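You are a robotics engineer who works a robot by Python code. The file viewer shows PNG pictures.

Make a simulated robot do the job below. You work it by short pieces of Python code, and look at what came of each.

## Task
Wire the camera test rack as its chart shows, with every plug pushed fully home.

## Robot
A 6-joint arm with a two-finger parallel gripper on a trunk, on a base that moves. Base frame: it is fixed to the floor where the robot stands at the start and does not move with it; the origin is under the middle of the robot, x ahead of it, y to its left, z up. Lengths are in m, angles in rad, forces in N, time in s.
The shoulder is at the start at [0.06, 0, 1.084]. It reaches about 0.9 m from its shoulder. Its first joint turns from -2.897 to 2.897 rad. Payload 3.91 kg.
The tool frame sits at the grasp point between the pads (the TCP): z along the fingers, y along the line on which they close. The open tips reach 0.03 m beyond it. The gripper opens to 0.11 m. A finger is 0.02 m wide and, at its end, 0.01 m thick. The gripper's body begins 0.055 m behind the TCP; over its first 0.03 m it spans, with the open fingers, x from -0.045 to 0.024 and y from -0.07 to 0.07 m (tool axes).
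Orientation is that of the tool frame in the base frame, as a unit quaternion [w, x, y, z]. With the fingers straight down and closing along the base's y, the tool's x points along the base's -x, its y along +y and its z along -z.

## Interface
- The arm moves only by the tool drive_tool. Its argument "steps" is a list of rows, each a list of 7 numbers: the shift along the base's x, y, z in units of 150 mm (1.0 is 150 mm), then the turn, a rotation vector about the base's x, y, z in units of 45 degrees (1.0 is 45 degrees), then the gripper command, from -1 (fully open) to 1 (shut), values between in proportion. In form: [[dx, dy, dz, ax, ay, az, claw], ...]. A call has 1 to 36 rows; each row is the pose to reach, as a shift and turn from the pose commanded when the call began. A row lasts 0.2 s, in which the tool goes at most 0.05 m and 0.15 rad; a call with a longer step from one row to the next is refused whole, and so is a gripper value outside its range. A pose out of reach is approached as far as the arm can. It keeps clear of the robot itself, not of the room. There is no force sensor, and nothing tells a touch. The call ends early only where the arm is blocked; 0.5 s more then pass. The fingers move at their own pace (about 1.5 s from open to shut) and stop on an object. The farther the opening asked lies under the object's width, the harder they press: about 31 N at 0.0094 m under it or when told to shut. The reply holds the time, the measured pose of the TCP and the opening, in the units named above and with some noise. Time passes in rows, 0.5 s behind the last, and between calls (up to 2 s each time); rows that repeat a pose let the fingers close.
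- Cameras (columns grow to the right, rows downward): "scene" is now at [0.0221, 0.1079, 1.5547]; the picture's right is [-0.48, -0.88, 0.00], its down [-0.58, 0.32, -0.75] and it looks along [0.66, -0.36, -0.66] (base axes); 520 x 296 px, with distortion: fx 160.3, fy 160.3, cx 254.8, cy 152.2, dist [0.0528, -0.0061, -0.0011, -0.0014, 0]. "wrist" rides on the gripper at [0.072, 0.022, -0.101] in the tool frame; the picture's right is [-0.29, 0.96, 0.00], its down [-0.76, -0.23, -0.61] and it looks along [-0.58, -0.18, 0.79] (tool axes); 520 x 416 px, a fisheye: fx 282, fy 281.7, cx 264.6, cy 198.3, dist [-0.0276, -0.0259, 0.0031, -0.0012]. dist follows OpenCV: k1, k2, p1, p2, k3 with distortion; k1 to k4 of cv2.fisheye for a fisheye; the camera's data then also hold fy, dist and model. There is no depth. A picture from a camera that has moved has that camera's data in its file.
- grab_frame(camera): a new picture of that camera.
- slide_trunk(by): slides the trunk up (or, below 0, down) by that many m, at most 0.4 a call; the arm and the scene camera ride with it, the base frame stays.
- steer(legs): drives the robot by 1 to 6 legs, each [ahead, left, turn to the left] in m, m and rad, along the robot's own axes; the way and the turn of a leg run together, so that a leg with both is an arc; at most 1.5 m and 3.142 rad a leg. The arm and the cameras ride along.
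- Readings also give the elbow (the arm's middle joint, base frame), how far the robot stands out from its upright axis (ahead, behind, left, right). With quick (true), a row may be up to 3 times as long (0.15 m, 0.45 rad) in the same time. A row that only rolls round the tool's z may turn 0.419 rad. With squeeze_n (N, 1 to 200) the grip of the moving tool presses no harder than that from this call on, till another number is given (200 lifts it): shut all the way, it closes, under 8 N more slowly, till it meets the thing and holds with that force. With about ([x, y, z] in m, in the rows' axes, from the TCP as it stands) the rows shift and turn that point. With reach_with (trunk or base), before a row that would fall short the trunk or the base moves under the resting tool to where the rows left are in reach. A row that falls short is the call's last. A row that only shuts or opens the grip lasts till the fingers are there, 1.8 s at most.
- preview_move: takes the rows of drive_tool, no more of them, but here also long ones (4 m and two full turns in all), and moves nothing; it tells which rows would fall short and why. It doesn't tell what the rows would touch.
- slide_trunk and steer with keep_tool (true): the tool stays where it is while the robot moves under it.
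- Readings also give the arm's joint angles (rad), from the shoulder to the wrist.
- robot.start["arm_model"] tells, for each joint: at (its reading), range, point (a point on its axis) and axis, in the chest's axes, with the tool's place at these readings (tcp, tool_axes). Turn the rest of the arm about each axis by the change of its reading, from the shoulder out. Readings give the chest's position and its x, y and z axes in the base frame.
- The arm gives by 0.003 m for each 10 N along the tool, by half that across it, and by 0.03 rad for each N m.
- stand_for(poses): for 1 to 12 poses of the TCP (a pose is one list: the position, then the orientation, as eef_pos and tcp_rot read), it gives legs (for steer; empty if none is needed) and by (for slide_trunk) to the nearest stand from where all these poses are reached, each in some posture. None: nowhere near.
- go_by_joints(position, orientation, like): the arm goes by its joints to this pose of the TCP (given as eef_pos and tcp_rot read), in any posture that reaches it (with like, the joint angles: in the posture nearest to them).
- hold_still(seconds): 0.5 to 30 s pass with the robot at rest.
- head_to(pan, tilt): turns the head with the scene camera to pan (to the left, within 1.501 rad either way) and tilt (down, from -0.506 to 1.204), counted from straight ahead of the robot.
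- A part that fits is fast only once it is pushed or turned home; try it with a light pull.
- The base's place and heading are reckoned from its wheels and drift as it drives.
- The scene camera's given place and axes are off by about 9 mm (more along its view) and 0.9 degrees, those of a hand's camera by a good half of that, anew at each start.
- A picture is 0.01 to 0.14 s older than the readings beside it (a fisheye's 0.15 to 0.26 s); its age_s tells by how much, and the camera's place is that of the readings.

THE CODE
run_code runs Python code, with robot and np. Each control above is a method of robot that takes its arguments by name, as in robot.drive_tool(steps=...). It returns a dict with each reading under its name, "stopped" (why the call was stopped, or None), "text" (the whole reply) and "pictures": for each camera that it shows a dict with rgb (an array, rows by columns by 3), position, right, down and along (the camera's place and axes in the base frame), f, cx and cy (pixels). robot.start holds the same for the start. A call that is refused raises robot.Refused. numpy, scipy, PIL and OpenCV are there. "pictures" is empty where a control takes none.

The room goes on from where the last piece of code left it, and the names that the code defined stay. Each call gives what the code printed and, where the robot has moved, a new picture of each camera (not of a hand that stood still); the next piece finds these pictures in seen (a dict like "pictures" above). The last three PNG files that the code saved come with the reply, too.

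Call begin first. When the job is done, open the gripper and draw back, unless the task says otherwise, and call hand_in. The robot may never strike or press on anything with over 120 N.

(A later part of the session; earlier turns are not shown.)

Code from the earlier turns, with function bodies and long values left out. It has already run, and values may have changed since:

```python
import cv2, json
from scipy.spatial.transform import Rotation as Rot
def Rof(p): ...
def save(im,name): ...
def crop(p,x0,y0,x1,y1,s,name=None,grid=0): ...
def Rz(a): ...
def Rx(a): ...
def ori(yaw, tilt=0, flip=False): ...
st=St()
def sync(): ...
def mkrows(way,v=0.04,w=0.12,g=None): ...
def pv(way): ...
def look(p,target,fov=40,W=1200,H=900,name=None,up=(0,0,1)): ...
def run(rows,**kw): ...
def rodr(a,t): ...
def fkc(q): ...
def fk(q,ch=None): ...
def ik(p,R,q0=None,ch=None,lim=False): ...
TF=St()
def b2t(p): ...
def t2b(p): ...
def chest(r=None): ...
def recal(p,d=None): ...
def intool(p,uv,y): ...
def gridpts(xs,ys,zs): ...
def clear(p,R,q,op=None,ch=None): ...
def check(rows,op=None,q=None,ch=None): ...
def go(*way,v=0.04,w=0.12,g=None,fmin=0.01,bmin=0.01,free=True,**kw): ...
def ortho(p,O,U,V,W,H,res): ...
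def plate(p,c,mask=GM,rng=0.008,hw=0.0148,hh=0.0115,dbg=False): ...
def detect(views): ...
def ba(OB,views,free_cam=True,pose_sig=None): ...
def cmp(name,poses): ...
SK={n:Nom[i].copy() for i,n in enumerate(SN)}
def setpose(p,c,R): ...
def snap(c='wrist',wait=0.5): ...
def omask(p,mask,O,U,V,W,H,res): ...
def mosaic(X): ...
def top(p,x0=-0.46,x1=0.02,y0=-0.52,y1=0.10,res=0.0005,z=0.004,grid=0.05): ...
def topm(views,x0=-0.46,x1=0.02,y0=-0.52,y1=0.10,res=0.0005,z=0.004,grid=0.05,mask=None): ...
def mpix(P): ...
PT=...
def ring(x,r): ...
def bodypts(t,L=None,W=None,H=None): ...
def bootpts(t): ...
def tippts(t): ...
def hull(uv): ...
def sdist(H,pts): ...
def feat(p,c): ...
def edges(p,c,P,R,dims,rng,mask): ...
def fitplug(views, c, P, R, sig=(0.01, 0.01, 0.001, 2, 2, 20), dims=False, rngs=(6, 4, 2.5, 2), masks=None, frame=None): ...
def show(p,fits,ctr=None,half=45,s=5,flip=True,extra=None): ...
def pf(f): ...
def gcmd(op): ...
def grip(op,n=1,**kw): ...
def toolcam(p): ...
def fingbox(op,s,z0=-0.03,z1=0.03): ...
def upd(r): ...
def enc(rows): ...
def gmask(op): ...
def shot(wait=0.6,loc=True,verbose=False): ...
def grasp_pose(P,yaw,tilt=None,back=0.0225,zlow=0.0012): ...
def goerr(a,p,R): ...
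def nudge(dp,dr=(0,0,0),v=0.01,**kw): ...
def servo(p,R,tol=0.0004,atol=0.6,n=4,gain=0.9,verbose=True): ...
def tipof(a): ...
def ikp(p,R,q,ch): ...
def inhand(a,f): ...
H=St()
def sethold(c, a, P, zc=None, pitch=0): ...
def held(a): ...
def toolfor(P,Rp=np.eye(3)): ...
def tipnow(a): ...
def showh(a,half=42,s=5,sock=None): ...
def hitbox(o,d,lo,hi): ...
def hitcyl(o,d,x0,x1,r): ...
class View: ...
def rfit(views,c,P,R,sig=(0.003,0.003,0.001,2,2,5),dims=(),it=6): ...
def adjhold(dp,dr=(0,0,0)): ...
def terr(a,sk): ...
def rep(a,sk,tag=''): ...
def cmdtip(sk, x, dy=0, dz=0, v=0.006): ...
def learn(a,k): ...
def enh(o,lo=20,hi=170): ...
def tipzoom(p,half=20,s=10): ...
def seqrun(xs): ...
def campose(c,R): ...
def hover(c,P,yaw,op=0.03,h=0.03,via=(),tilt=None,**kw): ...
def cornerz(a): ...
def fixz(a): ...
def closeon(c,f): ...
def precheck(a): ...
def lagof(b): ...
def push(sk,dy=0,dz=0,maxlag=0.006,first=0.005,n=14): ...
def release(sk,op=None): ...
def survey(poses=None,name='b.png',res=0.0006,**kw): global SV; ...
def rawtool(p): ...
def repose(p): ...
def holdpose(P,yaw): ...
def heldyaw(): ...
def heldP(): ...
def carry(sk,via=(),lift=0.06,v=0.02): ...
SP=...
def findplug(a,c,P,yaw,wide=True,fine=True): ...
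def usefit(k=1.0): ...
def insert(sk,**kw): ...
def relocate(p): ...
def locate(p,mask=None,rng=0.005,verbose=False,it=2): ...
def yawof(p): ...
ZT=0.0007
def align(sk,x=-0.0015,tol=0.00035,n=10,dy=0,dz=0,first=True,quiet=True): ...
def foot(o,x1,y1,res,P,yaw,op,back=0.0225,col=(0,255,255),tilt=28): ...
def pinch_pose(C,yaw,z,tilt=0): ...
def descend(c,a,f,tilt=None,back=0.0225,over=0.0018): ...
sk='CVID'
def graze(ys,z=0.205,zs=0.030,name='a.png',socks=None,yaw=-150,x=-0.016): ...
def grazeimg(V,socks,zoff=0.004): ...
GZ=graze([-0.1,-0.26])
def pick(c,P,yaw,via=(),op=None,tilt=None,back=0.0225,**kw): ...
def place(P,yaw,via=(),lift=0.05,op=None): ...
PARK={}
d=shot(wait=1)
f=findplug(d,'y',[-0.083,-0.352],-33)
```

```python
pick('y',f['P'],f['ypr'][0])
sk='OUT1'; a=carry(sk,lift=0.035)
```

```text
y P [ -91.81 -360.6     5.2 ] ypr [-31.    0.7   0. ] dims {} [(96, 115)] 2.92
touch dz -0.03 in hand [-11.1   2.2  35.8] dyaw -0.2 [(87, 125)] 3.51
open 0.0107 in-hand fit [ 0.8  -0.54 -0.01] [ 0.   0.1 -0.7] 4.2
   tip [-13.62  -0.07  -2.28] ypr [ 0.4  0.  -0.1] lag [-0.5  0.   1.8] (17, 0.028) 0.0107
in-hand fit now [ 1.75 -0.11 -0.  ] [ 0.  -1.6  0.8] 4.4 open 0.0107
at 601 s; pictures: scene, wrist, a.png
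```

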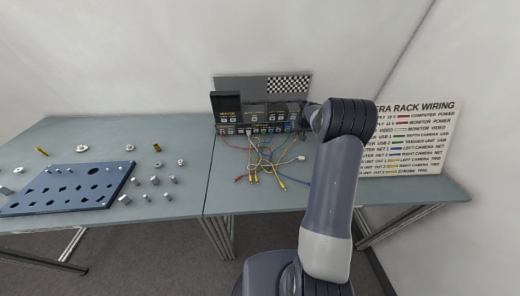

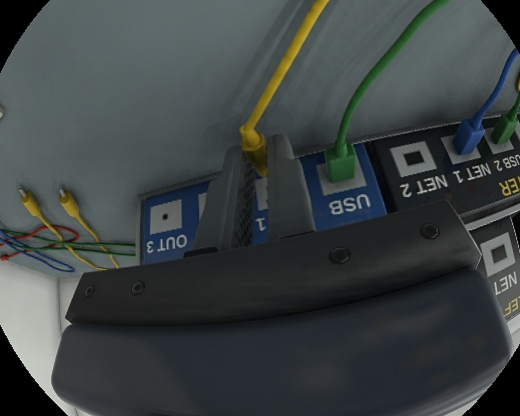

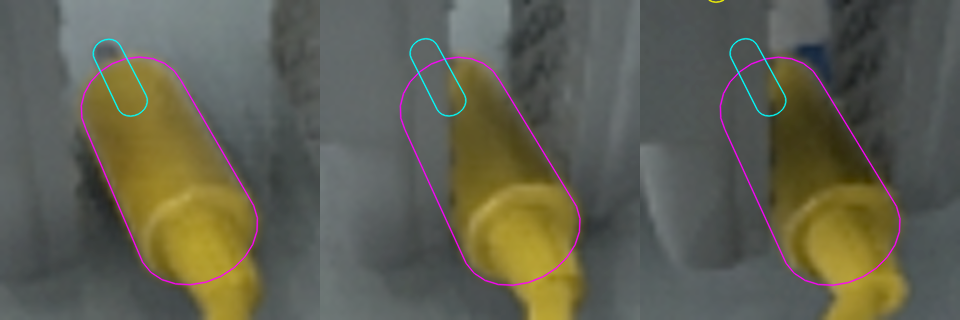

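```python
usefit(0.4); ok=insert(sk)
```

```text
x adj 0.51
  align3 tip [-2.06  0.04  0.22] ypr [ 0.1 -0.1  0.2] lag [ 0.6  0.2 -0.2] (19, 0.041) 0.0107
  push tip [ 2.58  0.06 -0.25] ypr [0.2 0.  0.2] lag [0.9 0.2 0.2] (19, 0.035) 0.0107
  push tip [ 3.99  0.01 -0.19] ypr [0.3 0.3 0.3] lag [2.4 0.3 0.1] (19, 0.033) 0.0107
  push tip [ 7.42  0.09 -0.28] ypr [0.2 0.3 0.3] lag [2.  0.1 0.4] (20, 0.039) 0.0107
  push tip [ 8.32  0.07 -0.26] ypr [0.3 0.5 0.4] lag [3.9 0.2 0.3] (21, 0.039) 0.0107
  push tip [ 9.56  0.09 -0.26] ypr [0.2 0.8 0.3] lag [4.6 0.1 0.3] (21, 0.04) 0.0107
  push tip [12.35  0.1  -0.25] ypr [0.2 0.6 0.2] lag [ 3.3 -0.   0.6] (21, 0.044) 0.0107
  push tip [13.57  0.12 -0.3 ] ypr [0.2 0.8 0.3] lag [ 4.7 -0.1  0.7] (21, 0.031) 0.0107
  push tip [13.58  0.12 -0.32] ypr [0.2 0.9 0.3] lag [ 5.9 -0.2  0.8] (21, 0.034) 0.0107
  push tip [13.58  0.12 -0.32] ypr [0.2 0.9 0.3] lag [ 6.  -0.2  0.9] (21, 0.03) 0.0107
home? True
at 617 s; pictures: scene, wrist, a.png
```

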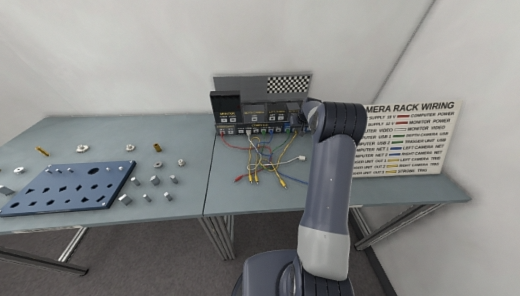

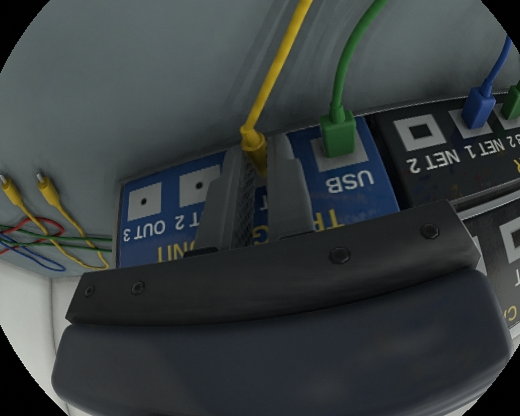

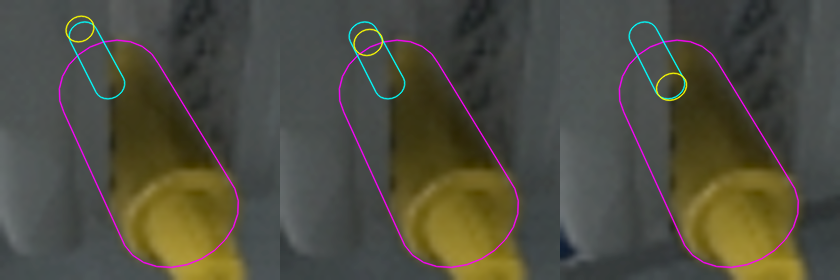

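```python
PT['y']['zc']=PT['r']['zc']=0.0055
def finish(sk,sv=None):
    release(sk); go((st.p+[-0.04,0,0.06],None),free=False,g=1)
    if sv is not None: survey(sv,res=0.0007)
finish(sk,SP[::-1])
```

```text
relax tip [13.58  0.12 -0.24] ypr [0.2 0.5 0.2] lag [ 1.  -0.3  1.7] (21, 0.031) 0.0107
at 630 s; pictures: scene, wrist, b.png
```

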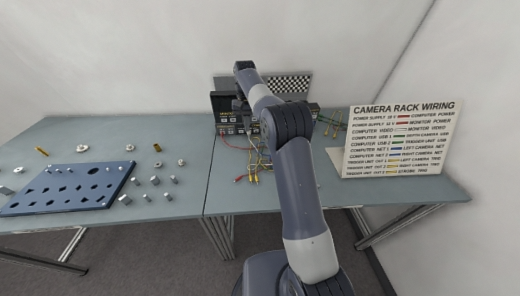

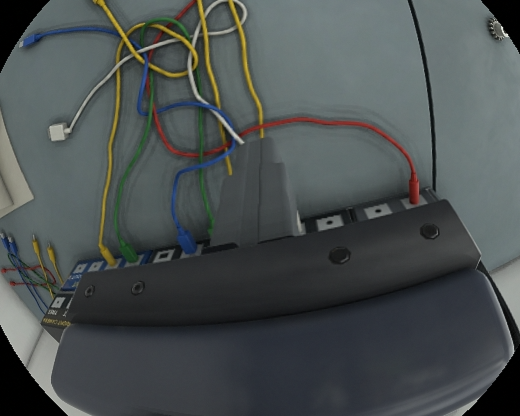

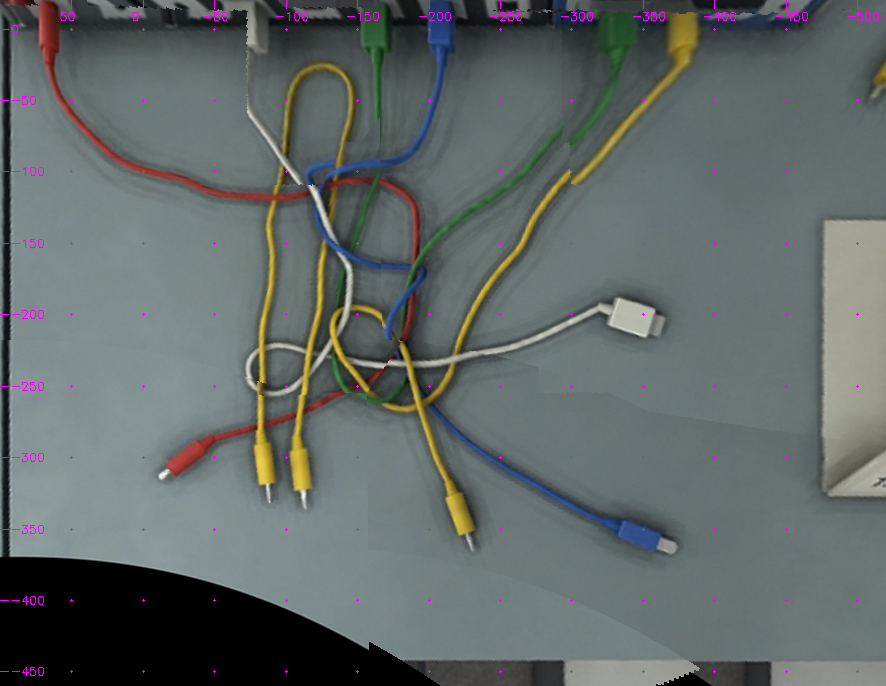

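```python
V=[]
for p,R in [([-0.235,-0.16,0.075],ori(0,-10)),([-0.16,-0.16,0.075],ori(0,-8)),([-0.21,-0.21,0.075],ori(-90,-8))]:
    go((p,R),free=False,g=-1); V.append(shot(wait=1.5))
save(np.hstack([enh(topm(V[:2],-0.30,-0.06,-0.26,-0.05,0.00028,0.009,mask=V[0]['mask']),10,200),enh(top(V[2],-0.30,-0.06,-0.26,-0.05,0.00028,0.009),10,200)]),'a.png')
```

```text
at 640 s; pictures: scene, wrist, a.png
```

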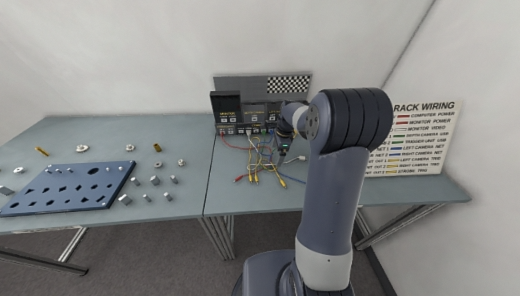

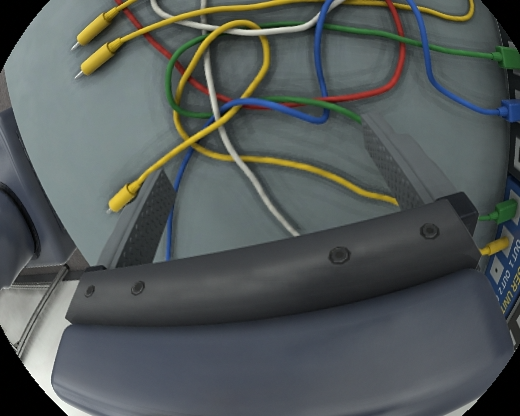

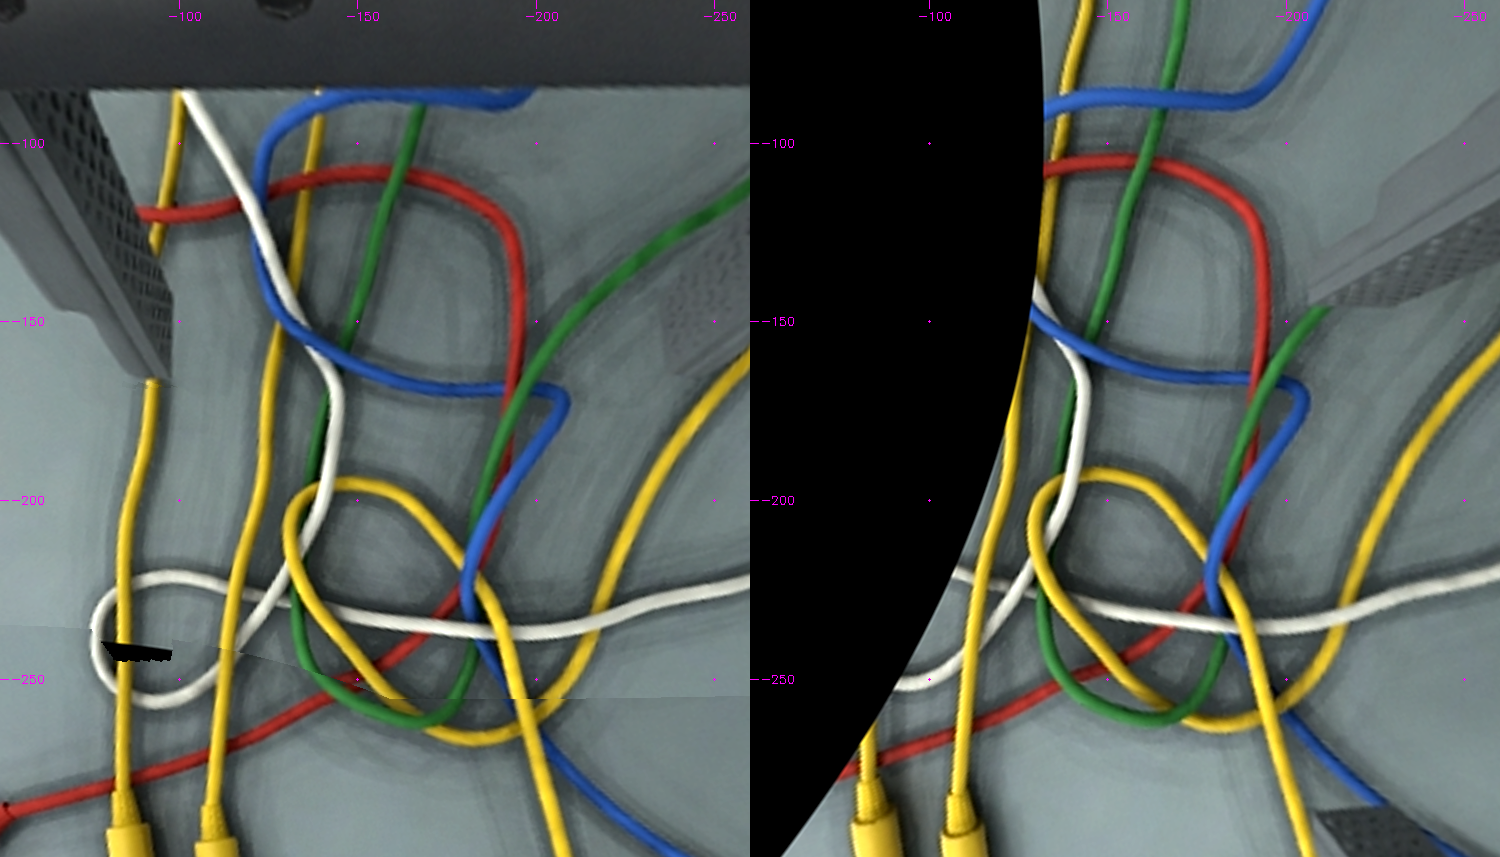

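```python
go(([-0.28,-0.15,0.11],ori(-30,0)),([-0.30,-0.10,0.085],ori(20,-5)),free=False); d=shot(wait=1)
FA=[findplug(d,'y',P,yw) for P,yw in (([-0.319,-0.087],-176),([-0.323,-0.112],-176))]
for f in FA: pf(f)
for yw in (184,178,172,-176,-165,-155):
    gp,gR=grasp_pose(FA[1]['P'],yw); q=np.array(st.r['joint angles'])
    for y in np.linspace(20,yw,12): q,e=ik(gp,ori(y,28),q)
    print(yw,q.round(2),round(e,4))
save(show(d,FA,half=60,s=4),'a.png')
```

```text
y P [-319.1   -86.96    5.5 ] ypr [-172.5   -0.3    0. ] dims {} [(98, 113)] 3.0
y P [-323.21 -111.64    5.5 ] ypr [-173.4   -0.7    0. ] dims {} [(98, 114)] 2.78
184 [-0.27  0.72  0.    1.37  0.08  1.53 -2.99] 0.0
178 [-0.24  0.72  0.    1.38  0.12  1.52 -2.93] 0.0
172 [-0.22  0.71  0.    1.39  0.16  1.5  -2.86] 0.0
-176 [-0.27  0.72  0.    1.37  0.08  1.53  3.29] 0.0
-165 [-0.32  0.73  0.    1.36  0.02  1.54  3.17] 0.0
-155 [-0.36  0.73  0.    1.36 -0.05  1.54  3.05] 0.0
at 644 s; pictures: scene, wrist, a.png
```

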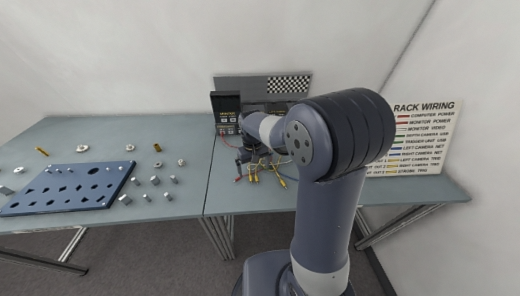

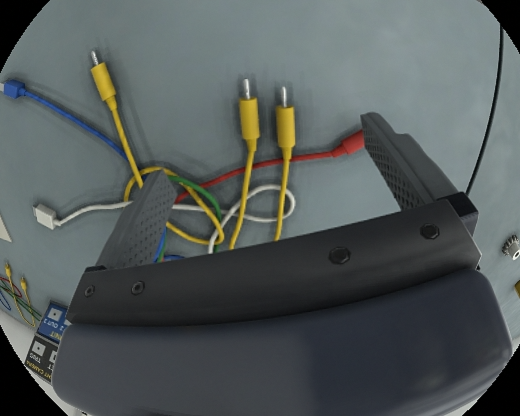

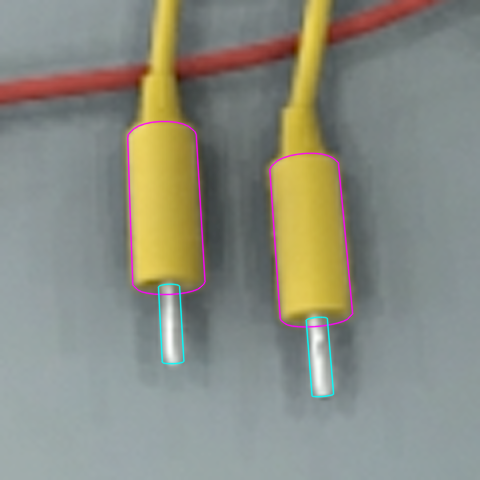

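```python
def reframe(poses=(([-0.13,-0.27,0.17],ori(0,20)),([-0.13,-0.16,0.17],ori(0,20)))):
    for it,(p,R) in enumerate(poses):
        go((p,R),free=False); a=snap(wait=0.8); a['mask']=gmask(st.r['opening']); c0=a['position'].copy(); v0=a['vp'].copy(); R0=Rof(a)
        ok=locate(a,a['mask'],rng=0.012 if it==0 else 0.005,it=3)
        if not ok: raise RuntimeError('no fix')
        ok=locate(a,a['mask'])
        dR=Rot.from_matrix(Rof(a)@R0.T).as_rotvec(); k=1 if it==0 else 0.5
        Rc=Rz(np.degrees(dR[2])*k); dv=(a['vp']-v0)*k; dv[2]*=0.5
        print('reframe',a['loc'],((a['vp']-v0)*1000).round(1),np.degrees(dR).round(2))
        # new frame coordinates: x' = Rc (x - v0) + v0 + dv
        tc=v0+dv-Rc@v0
        st.p=Rc@st.p+tc; st.R=Rc@st.R; TF.R=TF.R@Rc.T; TF.t=TF.t-TF.R@tc; upd(st.r)
def drive(legs,**kw):
    r=upd(robot.steer(legs=legs,**kw)); sync(); print('drive',r['stopped'],chest()[0],round(np.degrees(np.arctan2(chest()[1][1,0],chest()[1][0,0])),1),[l for l in r['text'].split('\n') if 'bump' in l or 'short' in l]); return r
go(([-0.25,-0.15,0.2],ori(0,10)),free=False)
print(chest()[0])
drive([[0,-0.08,0]]); reframe(); print(chest()[0])
```

```text
[-0.7402 -0.2208  0.1144]
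drive None [-0.7413 -0.3     0.1155] -1.4 []
reframe (45, 0.033) [ 0.2  0.9 -0.6] [ 0.   -0.05 -0.01]
reframe (46, 0.046) [-0.7 -1.   0.1] [-0.04  0.03  0.03]
[-0.7425 -0.3006  0.1154]
at 652 s; pictures: scene, wrist
```

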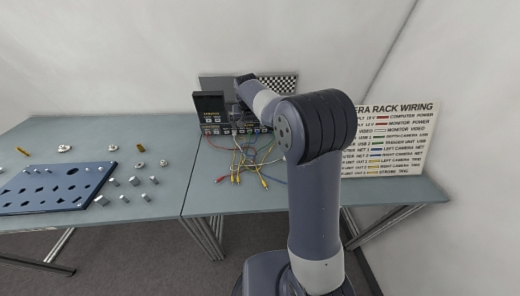

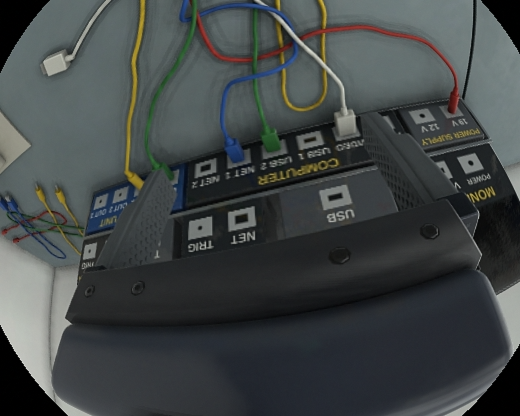

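```python
def descend(c,a,f,tilt=None,back=0.0225,over=0.0018,dy=0):
    def gpose(f,z):
        gp,gR=grasp_pose(f['P'],f['ypr'][0],tilt,back,zlow=z); return gp+gR[:,1]*dy,gR
    gp,gR=gpose(f,0.017); b1=a['cp']-a['vp']; rb=st.R@a['vR'].T
    go((gp+b1,rb@gR),free=False,v=0.015,fmin=0.003,bmin=0.004)
    a=shot(); f=findplug(a,c,f['P'],f['ypr'][0]); b2=a['cp']-a['vp']; rb=st.R@a['vR'].T
    gp,gR=gpose(f,ZT-over); bb=np.r_[b2[:2],(b1[2]+b2[2])/2]
    for dz in (0.007,0):
        go((gp+bb+[0,0,dz],rb@gR),free=False,v=0.006,fmin=-0.008,bmin=0.004)
        lag=(st.mp-(st.p-bb))[2]
        if lag>(0.0028 if dz else over+0.0022):
            a=shot(); save(show(a,[f],half=60,s=4),'a.png'); nudge([0,0,0.015]); raise RuntimeError('held up by %.1f mm at dz %.3f'%(lag*1000,dz))
    return f
def pick(c,P,yaw,via=(),op=None,tilt=None,back=0.0225,dy=0,**kw):
    op=op or PT[c]['W']+0.013
    a,f=hover(c,P,yaw,op=op,via=via,tilt=tilt,**kw); H.ha,H.hf=a,f
    n=f['n'][0]
    if n[0]<0.55*n[1] or f['rms']>4.5 or np.linalg.norm(f['P'][:2]-np.array(P[:2]))>0.014:
        save(show(a,[f],half=70,s=4),'a.png'); raise RuntimeError('poor fit')
    f=descend(c,a,f,tilt,back,dy=dy); closeon(c,f)
    if not PT[c]['W']-0.003<st.r['opening']<PT[c]['W']+0.002: raise RuntimeError('odd opening')
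pick('y',FA[1]['P'],186.6,via=[([-0.27,-0.12,0.17],ori(80,15)),([-0.29,-0.11,0.14],ori(160,25))],op=0.022,dy=0.0035)
sk='OUT2'
a=carry(sk,via=[([-0.29,-0.13,0.10],130),([-0.25,-0.2,0.12],70),([-0.18,-0.30,0.11],15),([-0.12,-0.37,0.08],0)],lift=0.07)
```

```text
y P [-321.47 -114.18    5.5 ] ypr [-173.2    0.2   -0. ] dims {} [(99, 119)] 3.0
touch dz 0.06 in hand [-11.4  -4.1  35.3] dyaw -1.1 [(73, 125)] 3.35
open 0.0106 in-hand fit [ 1.31 -0.2  -0.  ] [ 0.  -0.  -0.8] 3.8
Traceback (most recent call last):
  File "code80", line 25, in <module>
    a=carry(sk,via=[([-0.29,-0.13,0.10],130),([-0.25,-0.2,0.12],70),([-0.18,-0.30,0.11],15),([-0.12,-0.37,0.08],0)],lift=0.07)
  File "code53", line 11, in carry
    go(*way,v=v,w=0.1,fmin=-0.008,bmin=0.004,free=False)
    ~~^^^^^^^^^^^^^^^^^^^^^^^^^^^^^^^^^^^^^^^^^^^^^^^^^^
  File "code13", line 32, in go
    raise RuntimeError('unsafe '+str(c))
RuntimeError: unsafe {'fing': (0.0159, 'table'), 'body': (0.0184, 'chart7'), 'wrist': (0.029, 'chart12'), 'arm': (0.019, 'chart12'), 'jm': 0.111, 'err': 0.0, 'dq': 0.13, 'q': array([ 0.14,  0.81,  0.  ,  1.15,  0.12,  0.71, -0.24])}
at 665 s; pictures: scene, wrist
```

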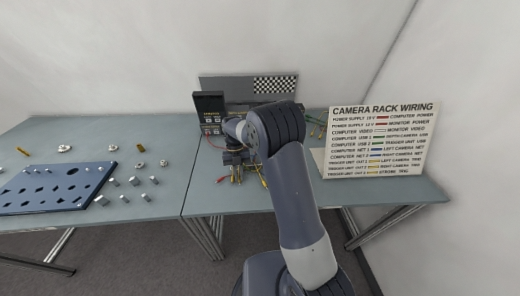

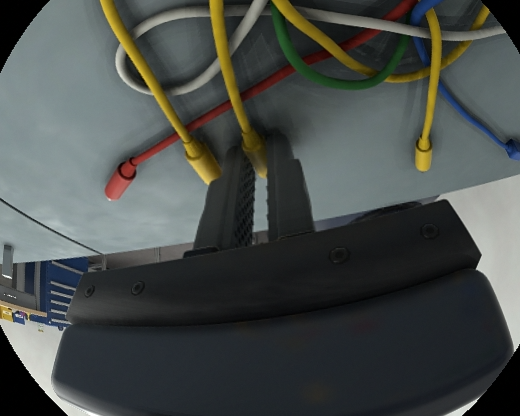

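```python
H.Rs=np.eye(3)
def toolfor(P,Rp=None):
    R=(H.Rs if Rp is None else Rp)@H.R.T; return np.array(P)-R@H.t,R
def holdpose(P,yaw,roll=0): return toolfor(np.array(P,float),Rz(yaw)@Rx(-roll))
def carry(sk,via=(),lift=0.06,v=0.02,roll=0):
    H.Rs=Rx(-roll)
    way=([(st.p+[0,0,lift],st.R)] if lift else [])+[holdpose(*w) for w in via]
    S_=SK[sk]; tl=PT[H.c]['tl']
    way+=[holdpose(S_+[-0.045,0,0.025 if S_[2]<0.05 else 0.01],0,roll),holdpose(S_+[-tl-0.012,0,0],0,roll)]
    print(check(mkrows(way+[holdpose(S_,0,roll)],0.02,0.1)))
    go(*way,v=v,w=0.1,fmin=-0.008,bmin=0.004,free=False)
    a=shot(); rep(a,sk); H.f3=precheck(a); H.a3=a
    save(np.hstack([show(H.a1,[H.f1],half=32,s=5),showh(H.a2,32,5),showh(a,32,5,sk)]),'a.png'); return a
a=carry(sk,via=[([-0.29,-0.13,0.10],130),([-0.25,-0.2,0.12],70),([-0.18,-0.27,0.11],10,5),([-0.11,-0.35,0.08],0,12)],lift=0.07,roll=12)
```

```text
{'fing': (0.0037, 'rack'), 'body': (0.0123, 'rack'), 'wrist': (0.023, 'rack'), 'arm': (0.0621, 'chart12'), 'jm': 0.111, 'err': 0.0, 'dq': 0.16, 'q': array([ 0.06,  0.87,  0.  ,  1.06, -0.22,  0.72, -0.01])}
   tip [-13.84  -1.12   0.36] ypr [  0.4  -0.1 -11.9] lag [ 1.1  1.4 -2.1] (9, 0.048) 0.0106
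in-hand fit now [ 1.16 -0.15 -0.  ] [ 0.  -0.3  0.5] 3.9 open 0.0106
at 676 s; pictures: scene, wrist, a.png
```

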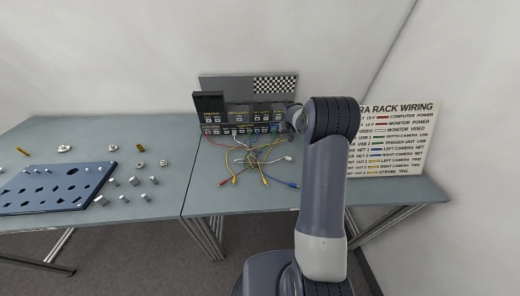

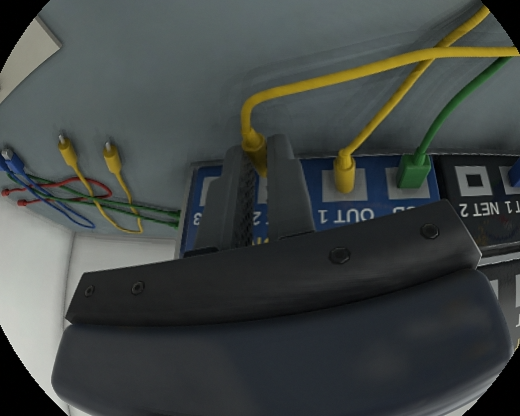

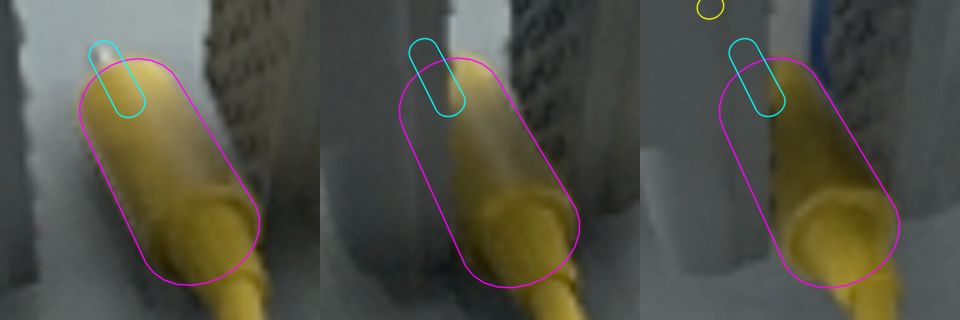

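```python
ok=insert(sk)
```

```text
align1 tip [-1.   -0.22  0.22] ypr [ -0.2  -0.  -12. ] lag [-0.5  0.1 -0.2] (13, 0.038) 0.0106
  push tip [2.87 0.04 0.2 ] ypr [ -0.2   0.2 -12. ] lag [ 0.5 -0.2 -0.4] (13, 0.032) 0.0106
  push tip [5.59 0.06 0.16] ypr [ -0.3   0.3 -12. ] lag [ 0.8 -0.3 -0.5] (12, 0.036) 0.0106
  push tip [7.13 0.05 0.23] ypr [ -0.2   0.5 -12. ] lag [ 2.1 -0.2 -0.8] (12, 0.047) 0.0106
  push tip [10.28  0.06  0.14] ypr [ -0.2   0.5 -11.9] lag [ 2.  -0.2 -0.9] (12, 0.039) 0.0106
  push tip [12.26  0.07  0.14] ypr [ -0.3   0.6 -12. ] lag [ 2.9 -0.4 -1. ] (12, 0.035) 0.0106
  push tip [12.28  0.07  0.07] ypr [ -0.3   1.  -11.9] lag [ 5.8 -0.4 -1.3] (12, 0.039) 0.0106
  push tip [12.28  0.08  0.05] ypr [ -0.3   1.  -11.9] lag [ 6.  -0.4 -1.3] (12, 0.037) 0.0106
home? True
at 687 s; pictures: scene, wrist, a.png
```

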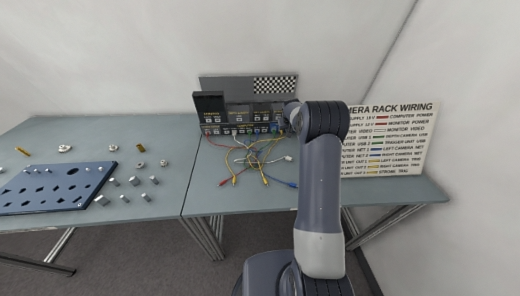

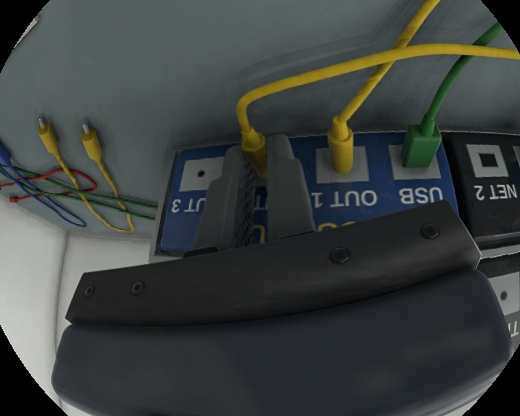

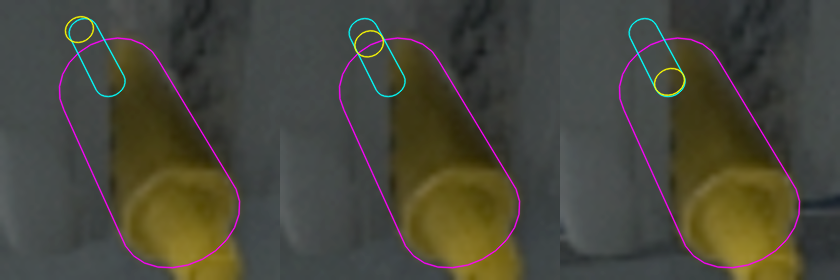

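```python
release(sk); go((st.p+[-0.03,0.04,0.06],None),free=False,g=1)
survey(SP[::-1],res=0.0007);
```

```text
relax tip [12.24  0.09  0.14] ypr [ -0.2   0.4 -12. ] lag [ 1.1 -0.4 -0.5] (12, 0.043) 0.0106
at 701 s; pictures: scene, wrist, b.png
```

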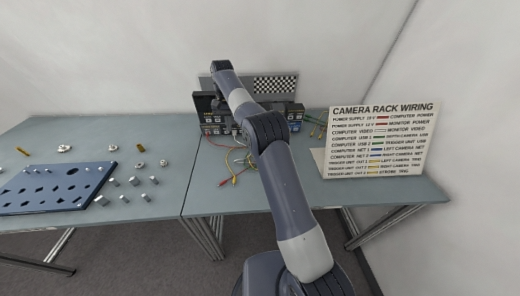

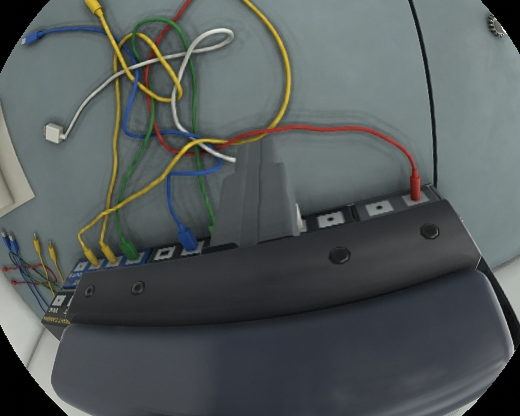

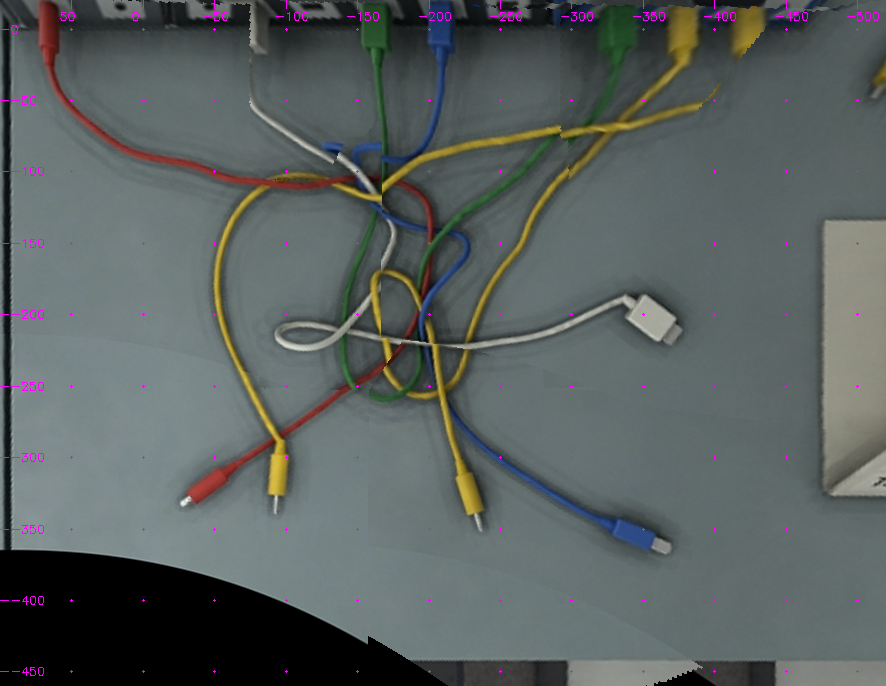

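```python
pick('y',[-0.325,-0.093],178,via=[([-0.24,-0.1,0.17],ori(80,15)),([-0.29,-0.1,0.14],ori(160,25))],op=0.024)
go((st.p+[-0.01,0,0.07],None),holdpose([-0.40,-0.17,0.10],160),free=False,v=0.02,fmin=-0.008)
s=snap('scene'); a=shot(loc=False)
crop(s,190,110,330,200,6,'a.png')
```

```text
y P [-325.33  -94.56    5.5 ] ypr [176.1   1.8   0. ] dims {} [(99, 119)] 3.29
touch dz 0.21 in hand [-12.1  -0.9  35.9] dyaw 0.1 [(103, 124)] 3.34
open 0.011 in-hand fit [ 0.55 -0.01  0.01] [0.  1.9 0.7] 3.7
at 719 s; pictures: scene, wrist, a.png
```

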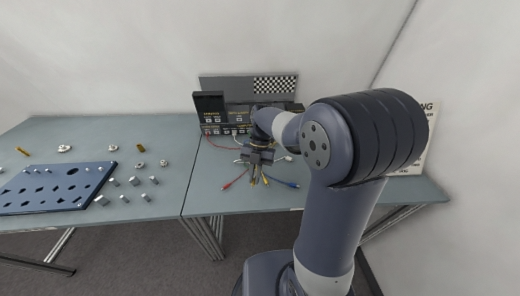

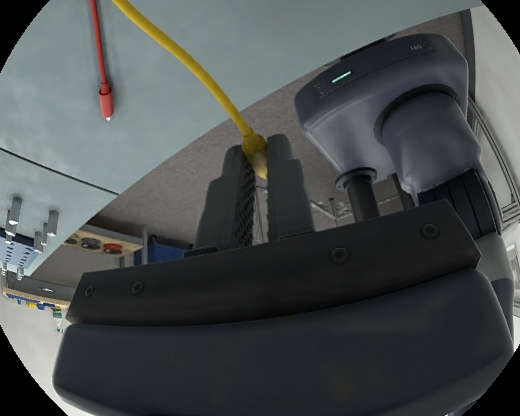

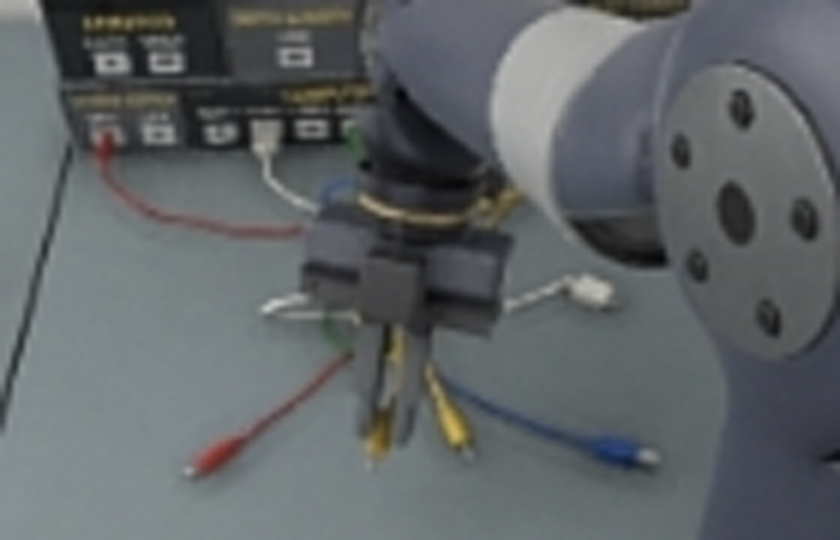

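```python
go(holdpose([-0.36,-0.19,0.14],90),holdpose([-0.31,-0.21,0.17],10),free=False,v=0.02)
a=shot(); s=snap('scene')
save(np.hstack([look(a,[-0.17,-0.2,0.02],80,800,600),crop(s,190,110,310,200,6.667)[:600,:800]]),'a.png')
```

```text
at 726 s; pictures: scene, wrist, a.png
```

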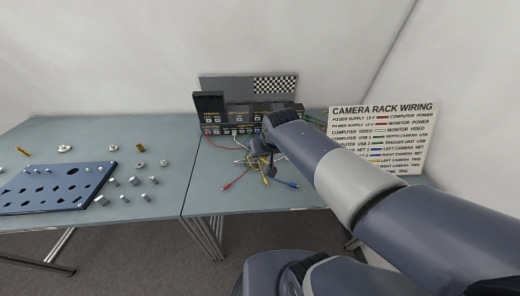

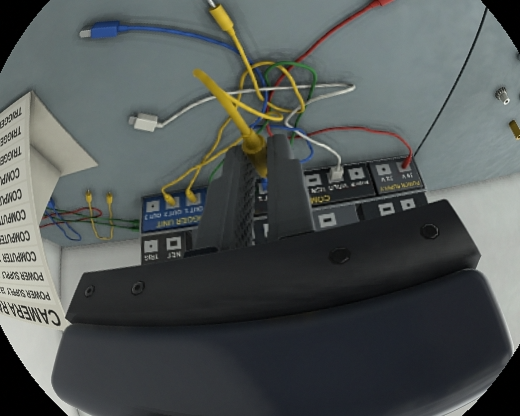

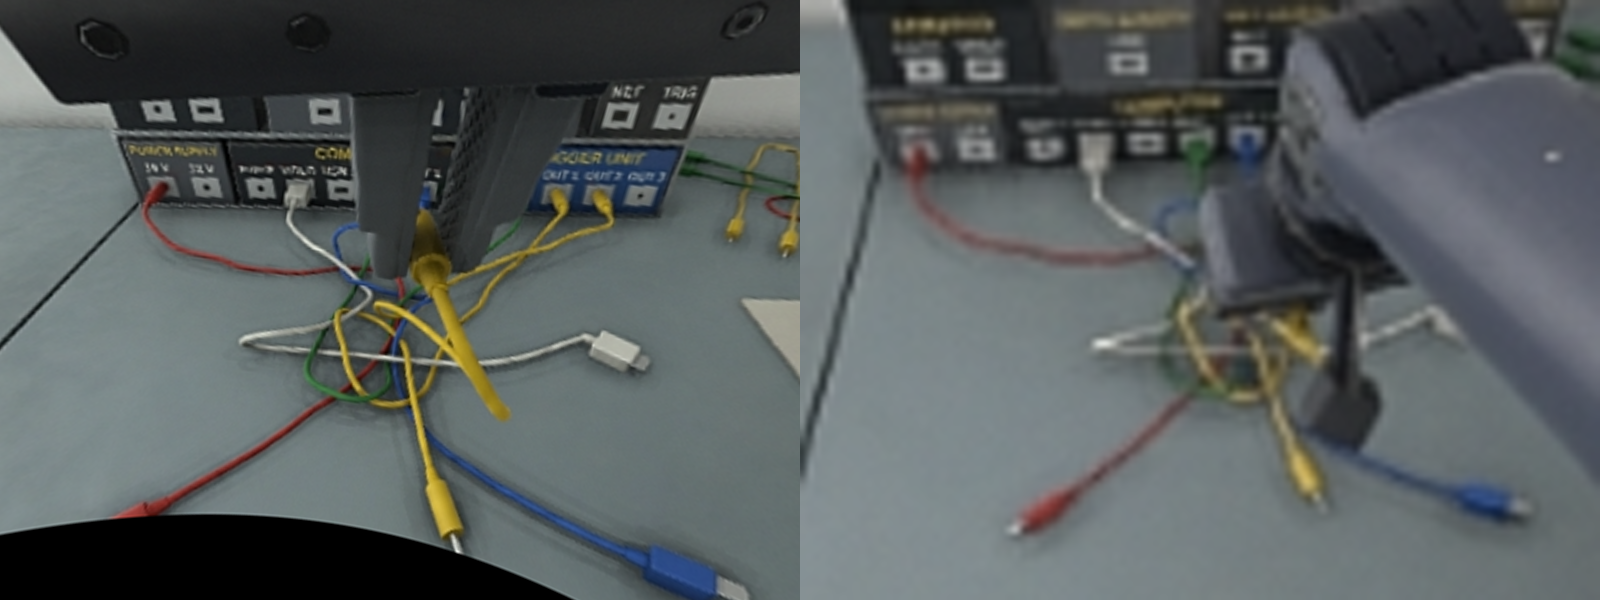

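```python
PARK['YA']=place([-0.295,-0.425],-95,via=[([-0.33,-0.28,0.14],-45),([-0.31,-0.39,0.08],-90)],lift=0.0)
go(([-0.25,-0.33,0.16],ori(-50,10)),free=False,g=1)
survey(SP[::-1],res=0.0007);
```

```text
place lag [ 0.1 -1.2  1.3]
y P [-300.1  -424.36    5.5 ] ypr [-99.7  -0.5   0. ] dims {} [(95, 113)] 2.7
at 746 s; pictures: scene, wrist, a.png, b.png
```

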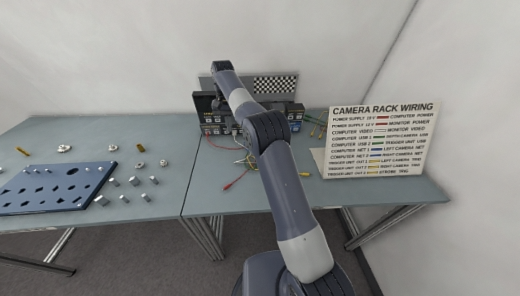

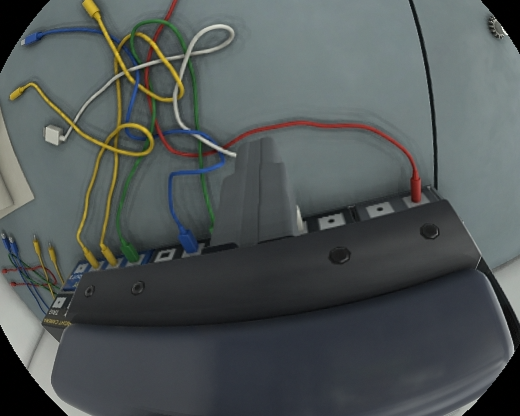

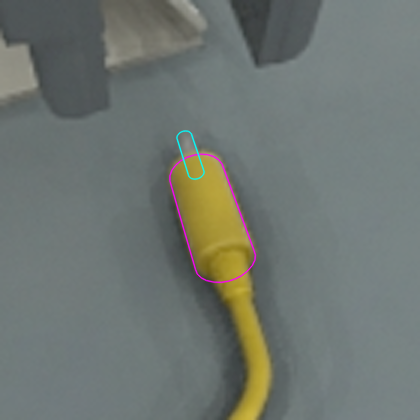

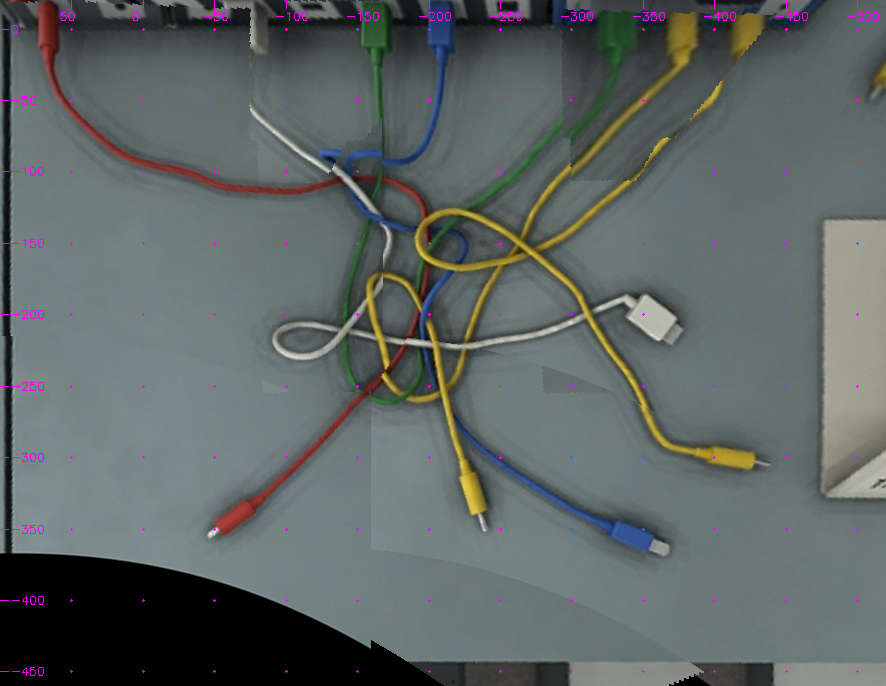

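```python
pick('r',[-0.349,-0.056],127,via=[([-0.26,-0.1,0.15],ori(70,15))])
go((st.p+[0,0,0.055],None),holdpose([-0.27,-0.05,0.07],80),holdpose([-0.17,-0.05,0.07],25),holdpose([-0.11,-0.047,0.06],0),free=False,v=0.015,w=0.1,fmin=-0.008)
a=shot(); precheck(a); s=snap('scene')
save(crop(s,190,110,330,200,6),'a.png')
```

```text
r P [-348.55  -53.79    5.5 ] ypr [125.5   0.8  -0. ] dims {} [(96, 115)] 2.75
touch dz 0.75 in hand [-12.7  -0.5  36.1] dyaw -0.1 [(102, 123)] 2.86
open 0.0108 in-hand fit [1.8  0.01 0.  ] [ 0.  -1.   0.2] 3.4
in-hand fit now [ 1.56  0.05 -0.  ] [0.  0.2 1.2] 4.2 open 0.0108
at 764 s; pictures: scene, wrist, a.png
```

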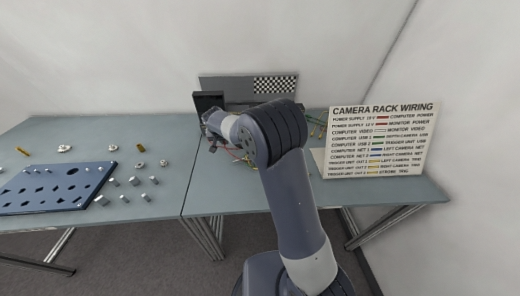

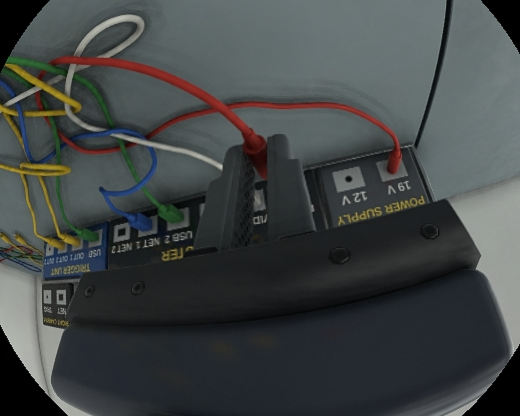

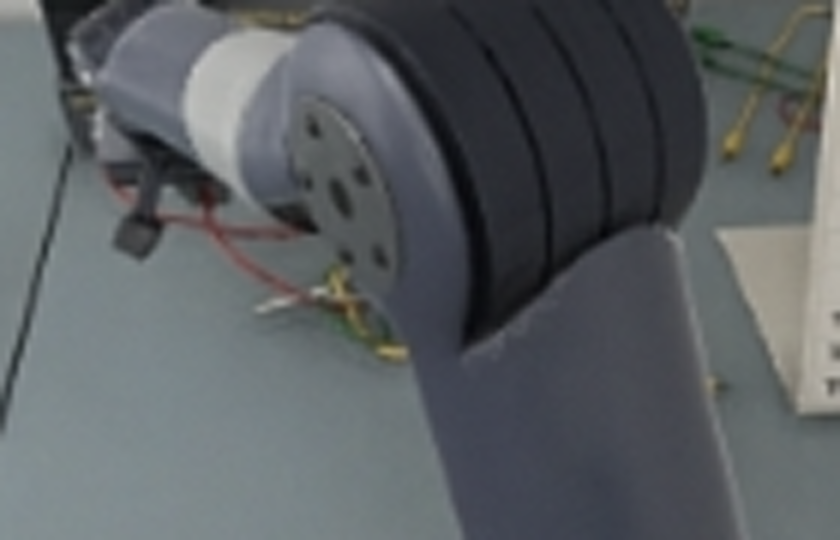

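```python
sk='CPOW'; a=carry(sk,lift=0,v=0.012); usefit(0.6); ok=insert(sk)
```

```text
{'fing': (0.0052, 'rack'), 'body': (0.014, 'rack'), 'wrist': (0.0248, 'rack'), 'arm': (0.0639, 'mon'), 'jm': 0.751, 'err': 0.0, 'dq': 0.07, 'q': array([-0.45,  1.  ,  0.  ,  0.79, -0.24,  0.92,  0.53])}
   tip [-13.79  -0.8    0.9 ] ypr [ 0.2 -0.1 -0.2] lag [-0.3 -0.4 -0.5] (29, 0.03) 0.0108
in-hand fit now [0.85 0.03 0.  ] [0.  0.8 1.4] 3.8 open 0.0108
x adj 0.79
  align1 tip [-1.52 -0.12  0.1 ] ypr [-0.3  0.2  0.1] lag [-0.1 -0.  -0.2] (29, 0.028) 0.0108
  push tip [2.12 0.04 0.23] ypr [-0.3  0.4  0.2] lag [ 1.2 -0.2 -0.5] (29, 0.029) 0.0108
  push tip [3.79 0.06 0.21] ypr [-0.4  0.7  0.2] lag [ 2.4 -0.2 -0.8] (27, 0.023) 0.0108
  push tip [6.59 0.07 0.16] ypr [-0.4  0.5  0.2] lag [ 2.7 -0.3 -0.7] (28, 0.022) 0.0108
  push tip [8.77 0.08 0.12] ypr [-0.3  0.6  0.2] lag [ 3.5 -0.3 -0.9] (27, 0.026) 0.0107
  push tip [8.8  0.09 0.09] ypr [-0.3  0.8  0.1] lag [ 5.9 -0.4 -1.1] (27, 0.022) 0.0107
  push tip [8.82 0.11 0.07] ypr [-0.3  0.9  0.1] lag [ 5.9 -0.5 -1.2] (27, 0.027) 0.0107
home? True
at 776 s; pictures: scene, wrist, a.png
```

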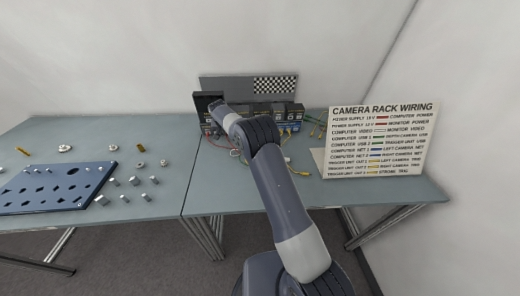

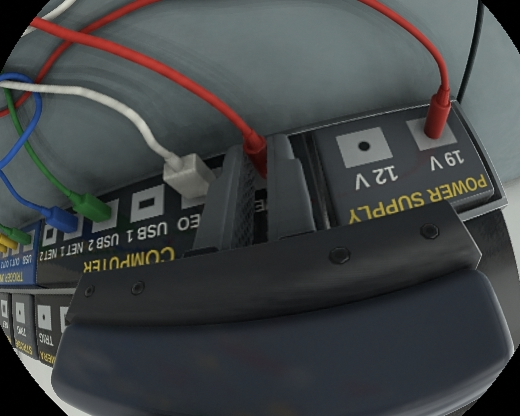

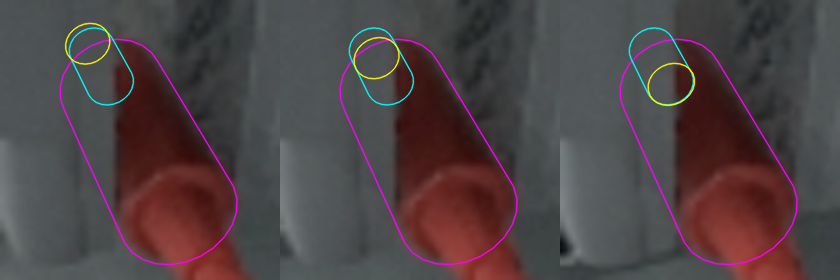

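```python
finish(sk,SP)
go(([-0.28,-0.3,0.32],ori(0,0)),free=False)
r=upd(robot.slide_trunk(by=0.185,keep_tool=True)); sync(); print(chest()[0],r['trunk travel left (down, up)'],r['stopped'])
cc=chest()[0]
T1=([-0.50,-0.10,0.25],ori(0,0)); T2=([-0.58,0.10,0.16],ori(-80,20)); T3=([-0.60,0.04,0.03],ori(-100,52))
print(check(mkrows([T1,T2,T3])))
```

```text
relax tip [8.81 0.11 0.13] ypr [-0.3  0.4  0.2] lag [ 1.  -0.5 -0.4] (27, 0.023) 0.0107
[-0.7415 -0.3016  0.2996] [-0.59, 0.0] None
{'fing': (0.1231, 'table'), 'body': (0.0724, 'table'), 'wrist': (0.106, 'table'), 'arm': (0.1322, 'table'), 'jm': -0.116, 'err': 0.0, 'dq': 0.22, 'q': array([-1.38,  1.25,  0.  ,  1.25, -0.03,  1.55,  3.12])}
at 794 s; pictures: scene, wrist, b.png
```

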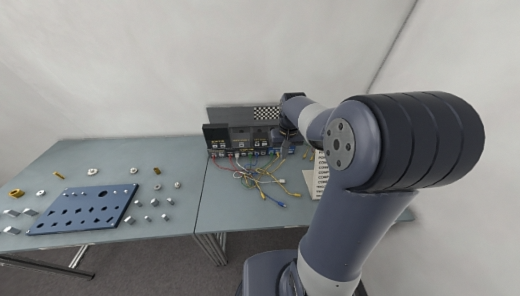

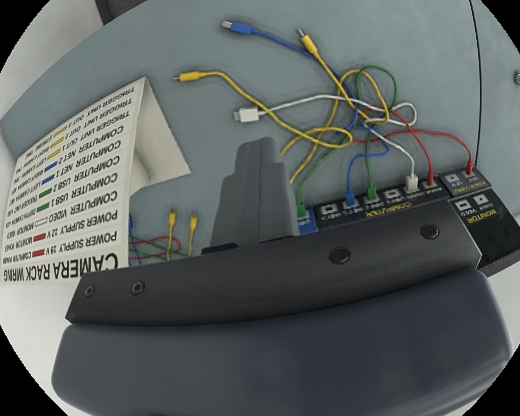

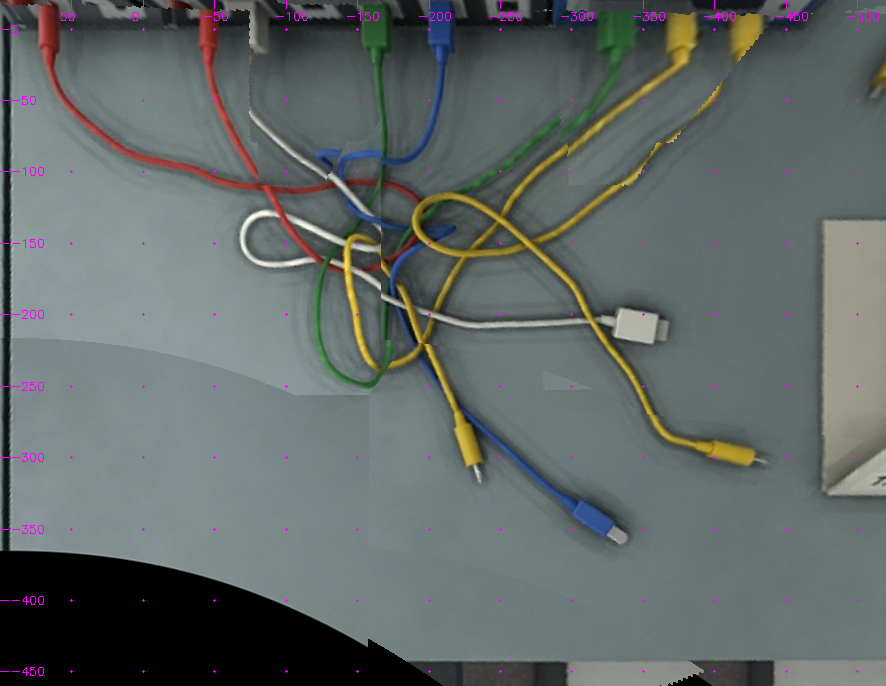

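```python
T2=([-0.58,0.10,0.16],ori(-70,20)); T3=([-0.60,0.06,0.04],ori(-72,48))
print(check(mkrows([T1,T2,T3]))); print(pv([T1,T2,T3]))
go(T1,T2,T3,free=False,g=-1); a=shot(wait=1,loc=False); print(a['position'])
o=ortho(a,[-0.3,cc[1]+0.1,0.2],[-1,0,0],[0,0,-1],700,900,0.001)
for z in (0.1,0.05,0,-0.1): o[int((0.2-z)*1000),::5]=(255,0,0)
for x in (-0.445,-0.55,-0.74,-0.85): o[::5,int((-0.3-x)*1000)]=(255,0,0)
save(o,'a.png')
```

```text
{'fing': (0.1246, 'table'), 'body': (0.1003, 'table'), 'wrist': (0.1449, 'table'), 'arm': (0.1977, 'table'), 'jm': 0.091, 'err': 0.0, 'dq': 0.22, 'q': array([-1.53,  1.19,  0.  ,  1.29, -0.28,  1.46,  2.91])}
every row is in reach
[-0.6161  0.1825  0.0566]
at 800 s; pictures: scene, wrist, a.png
```

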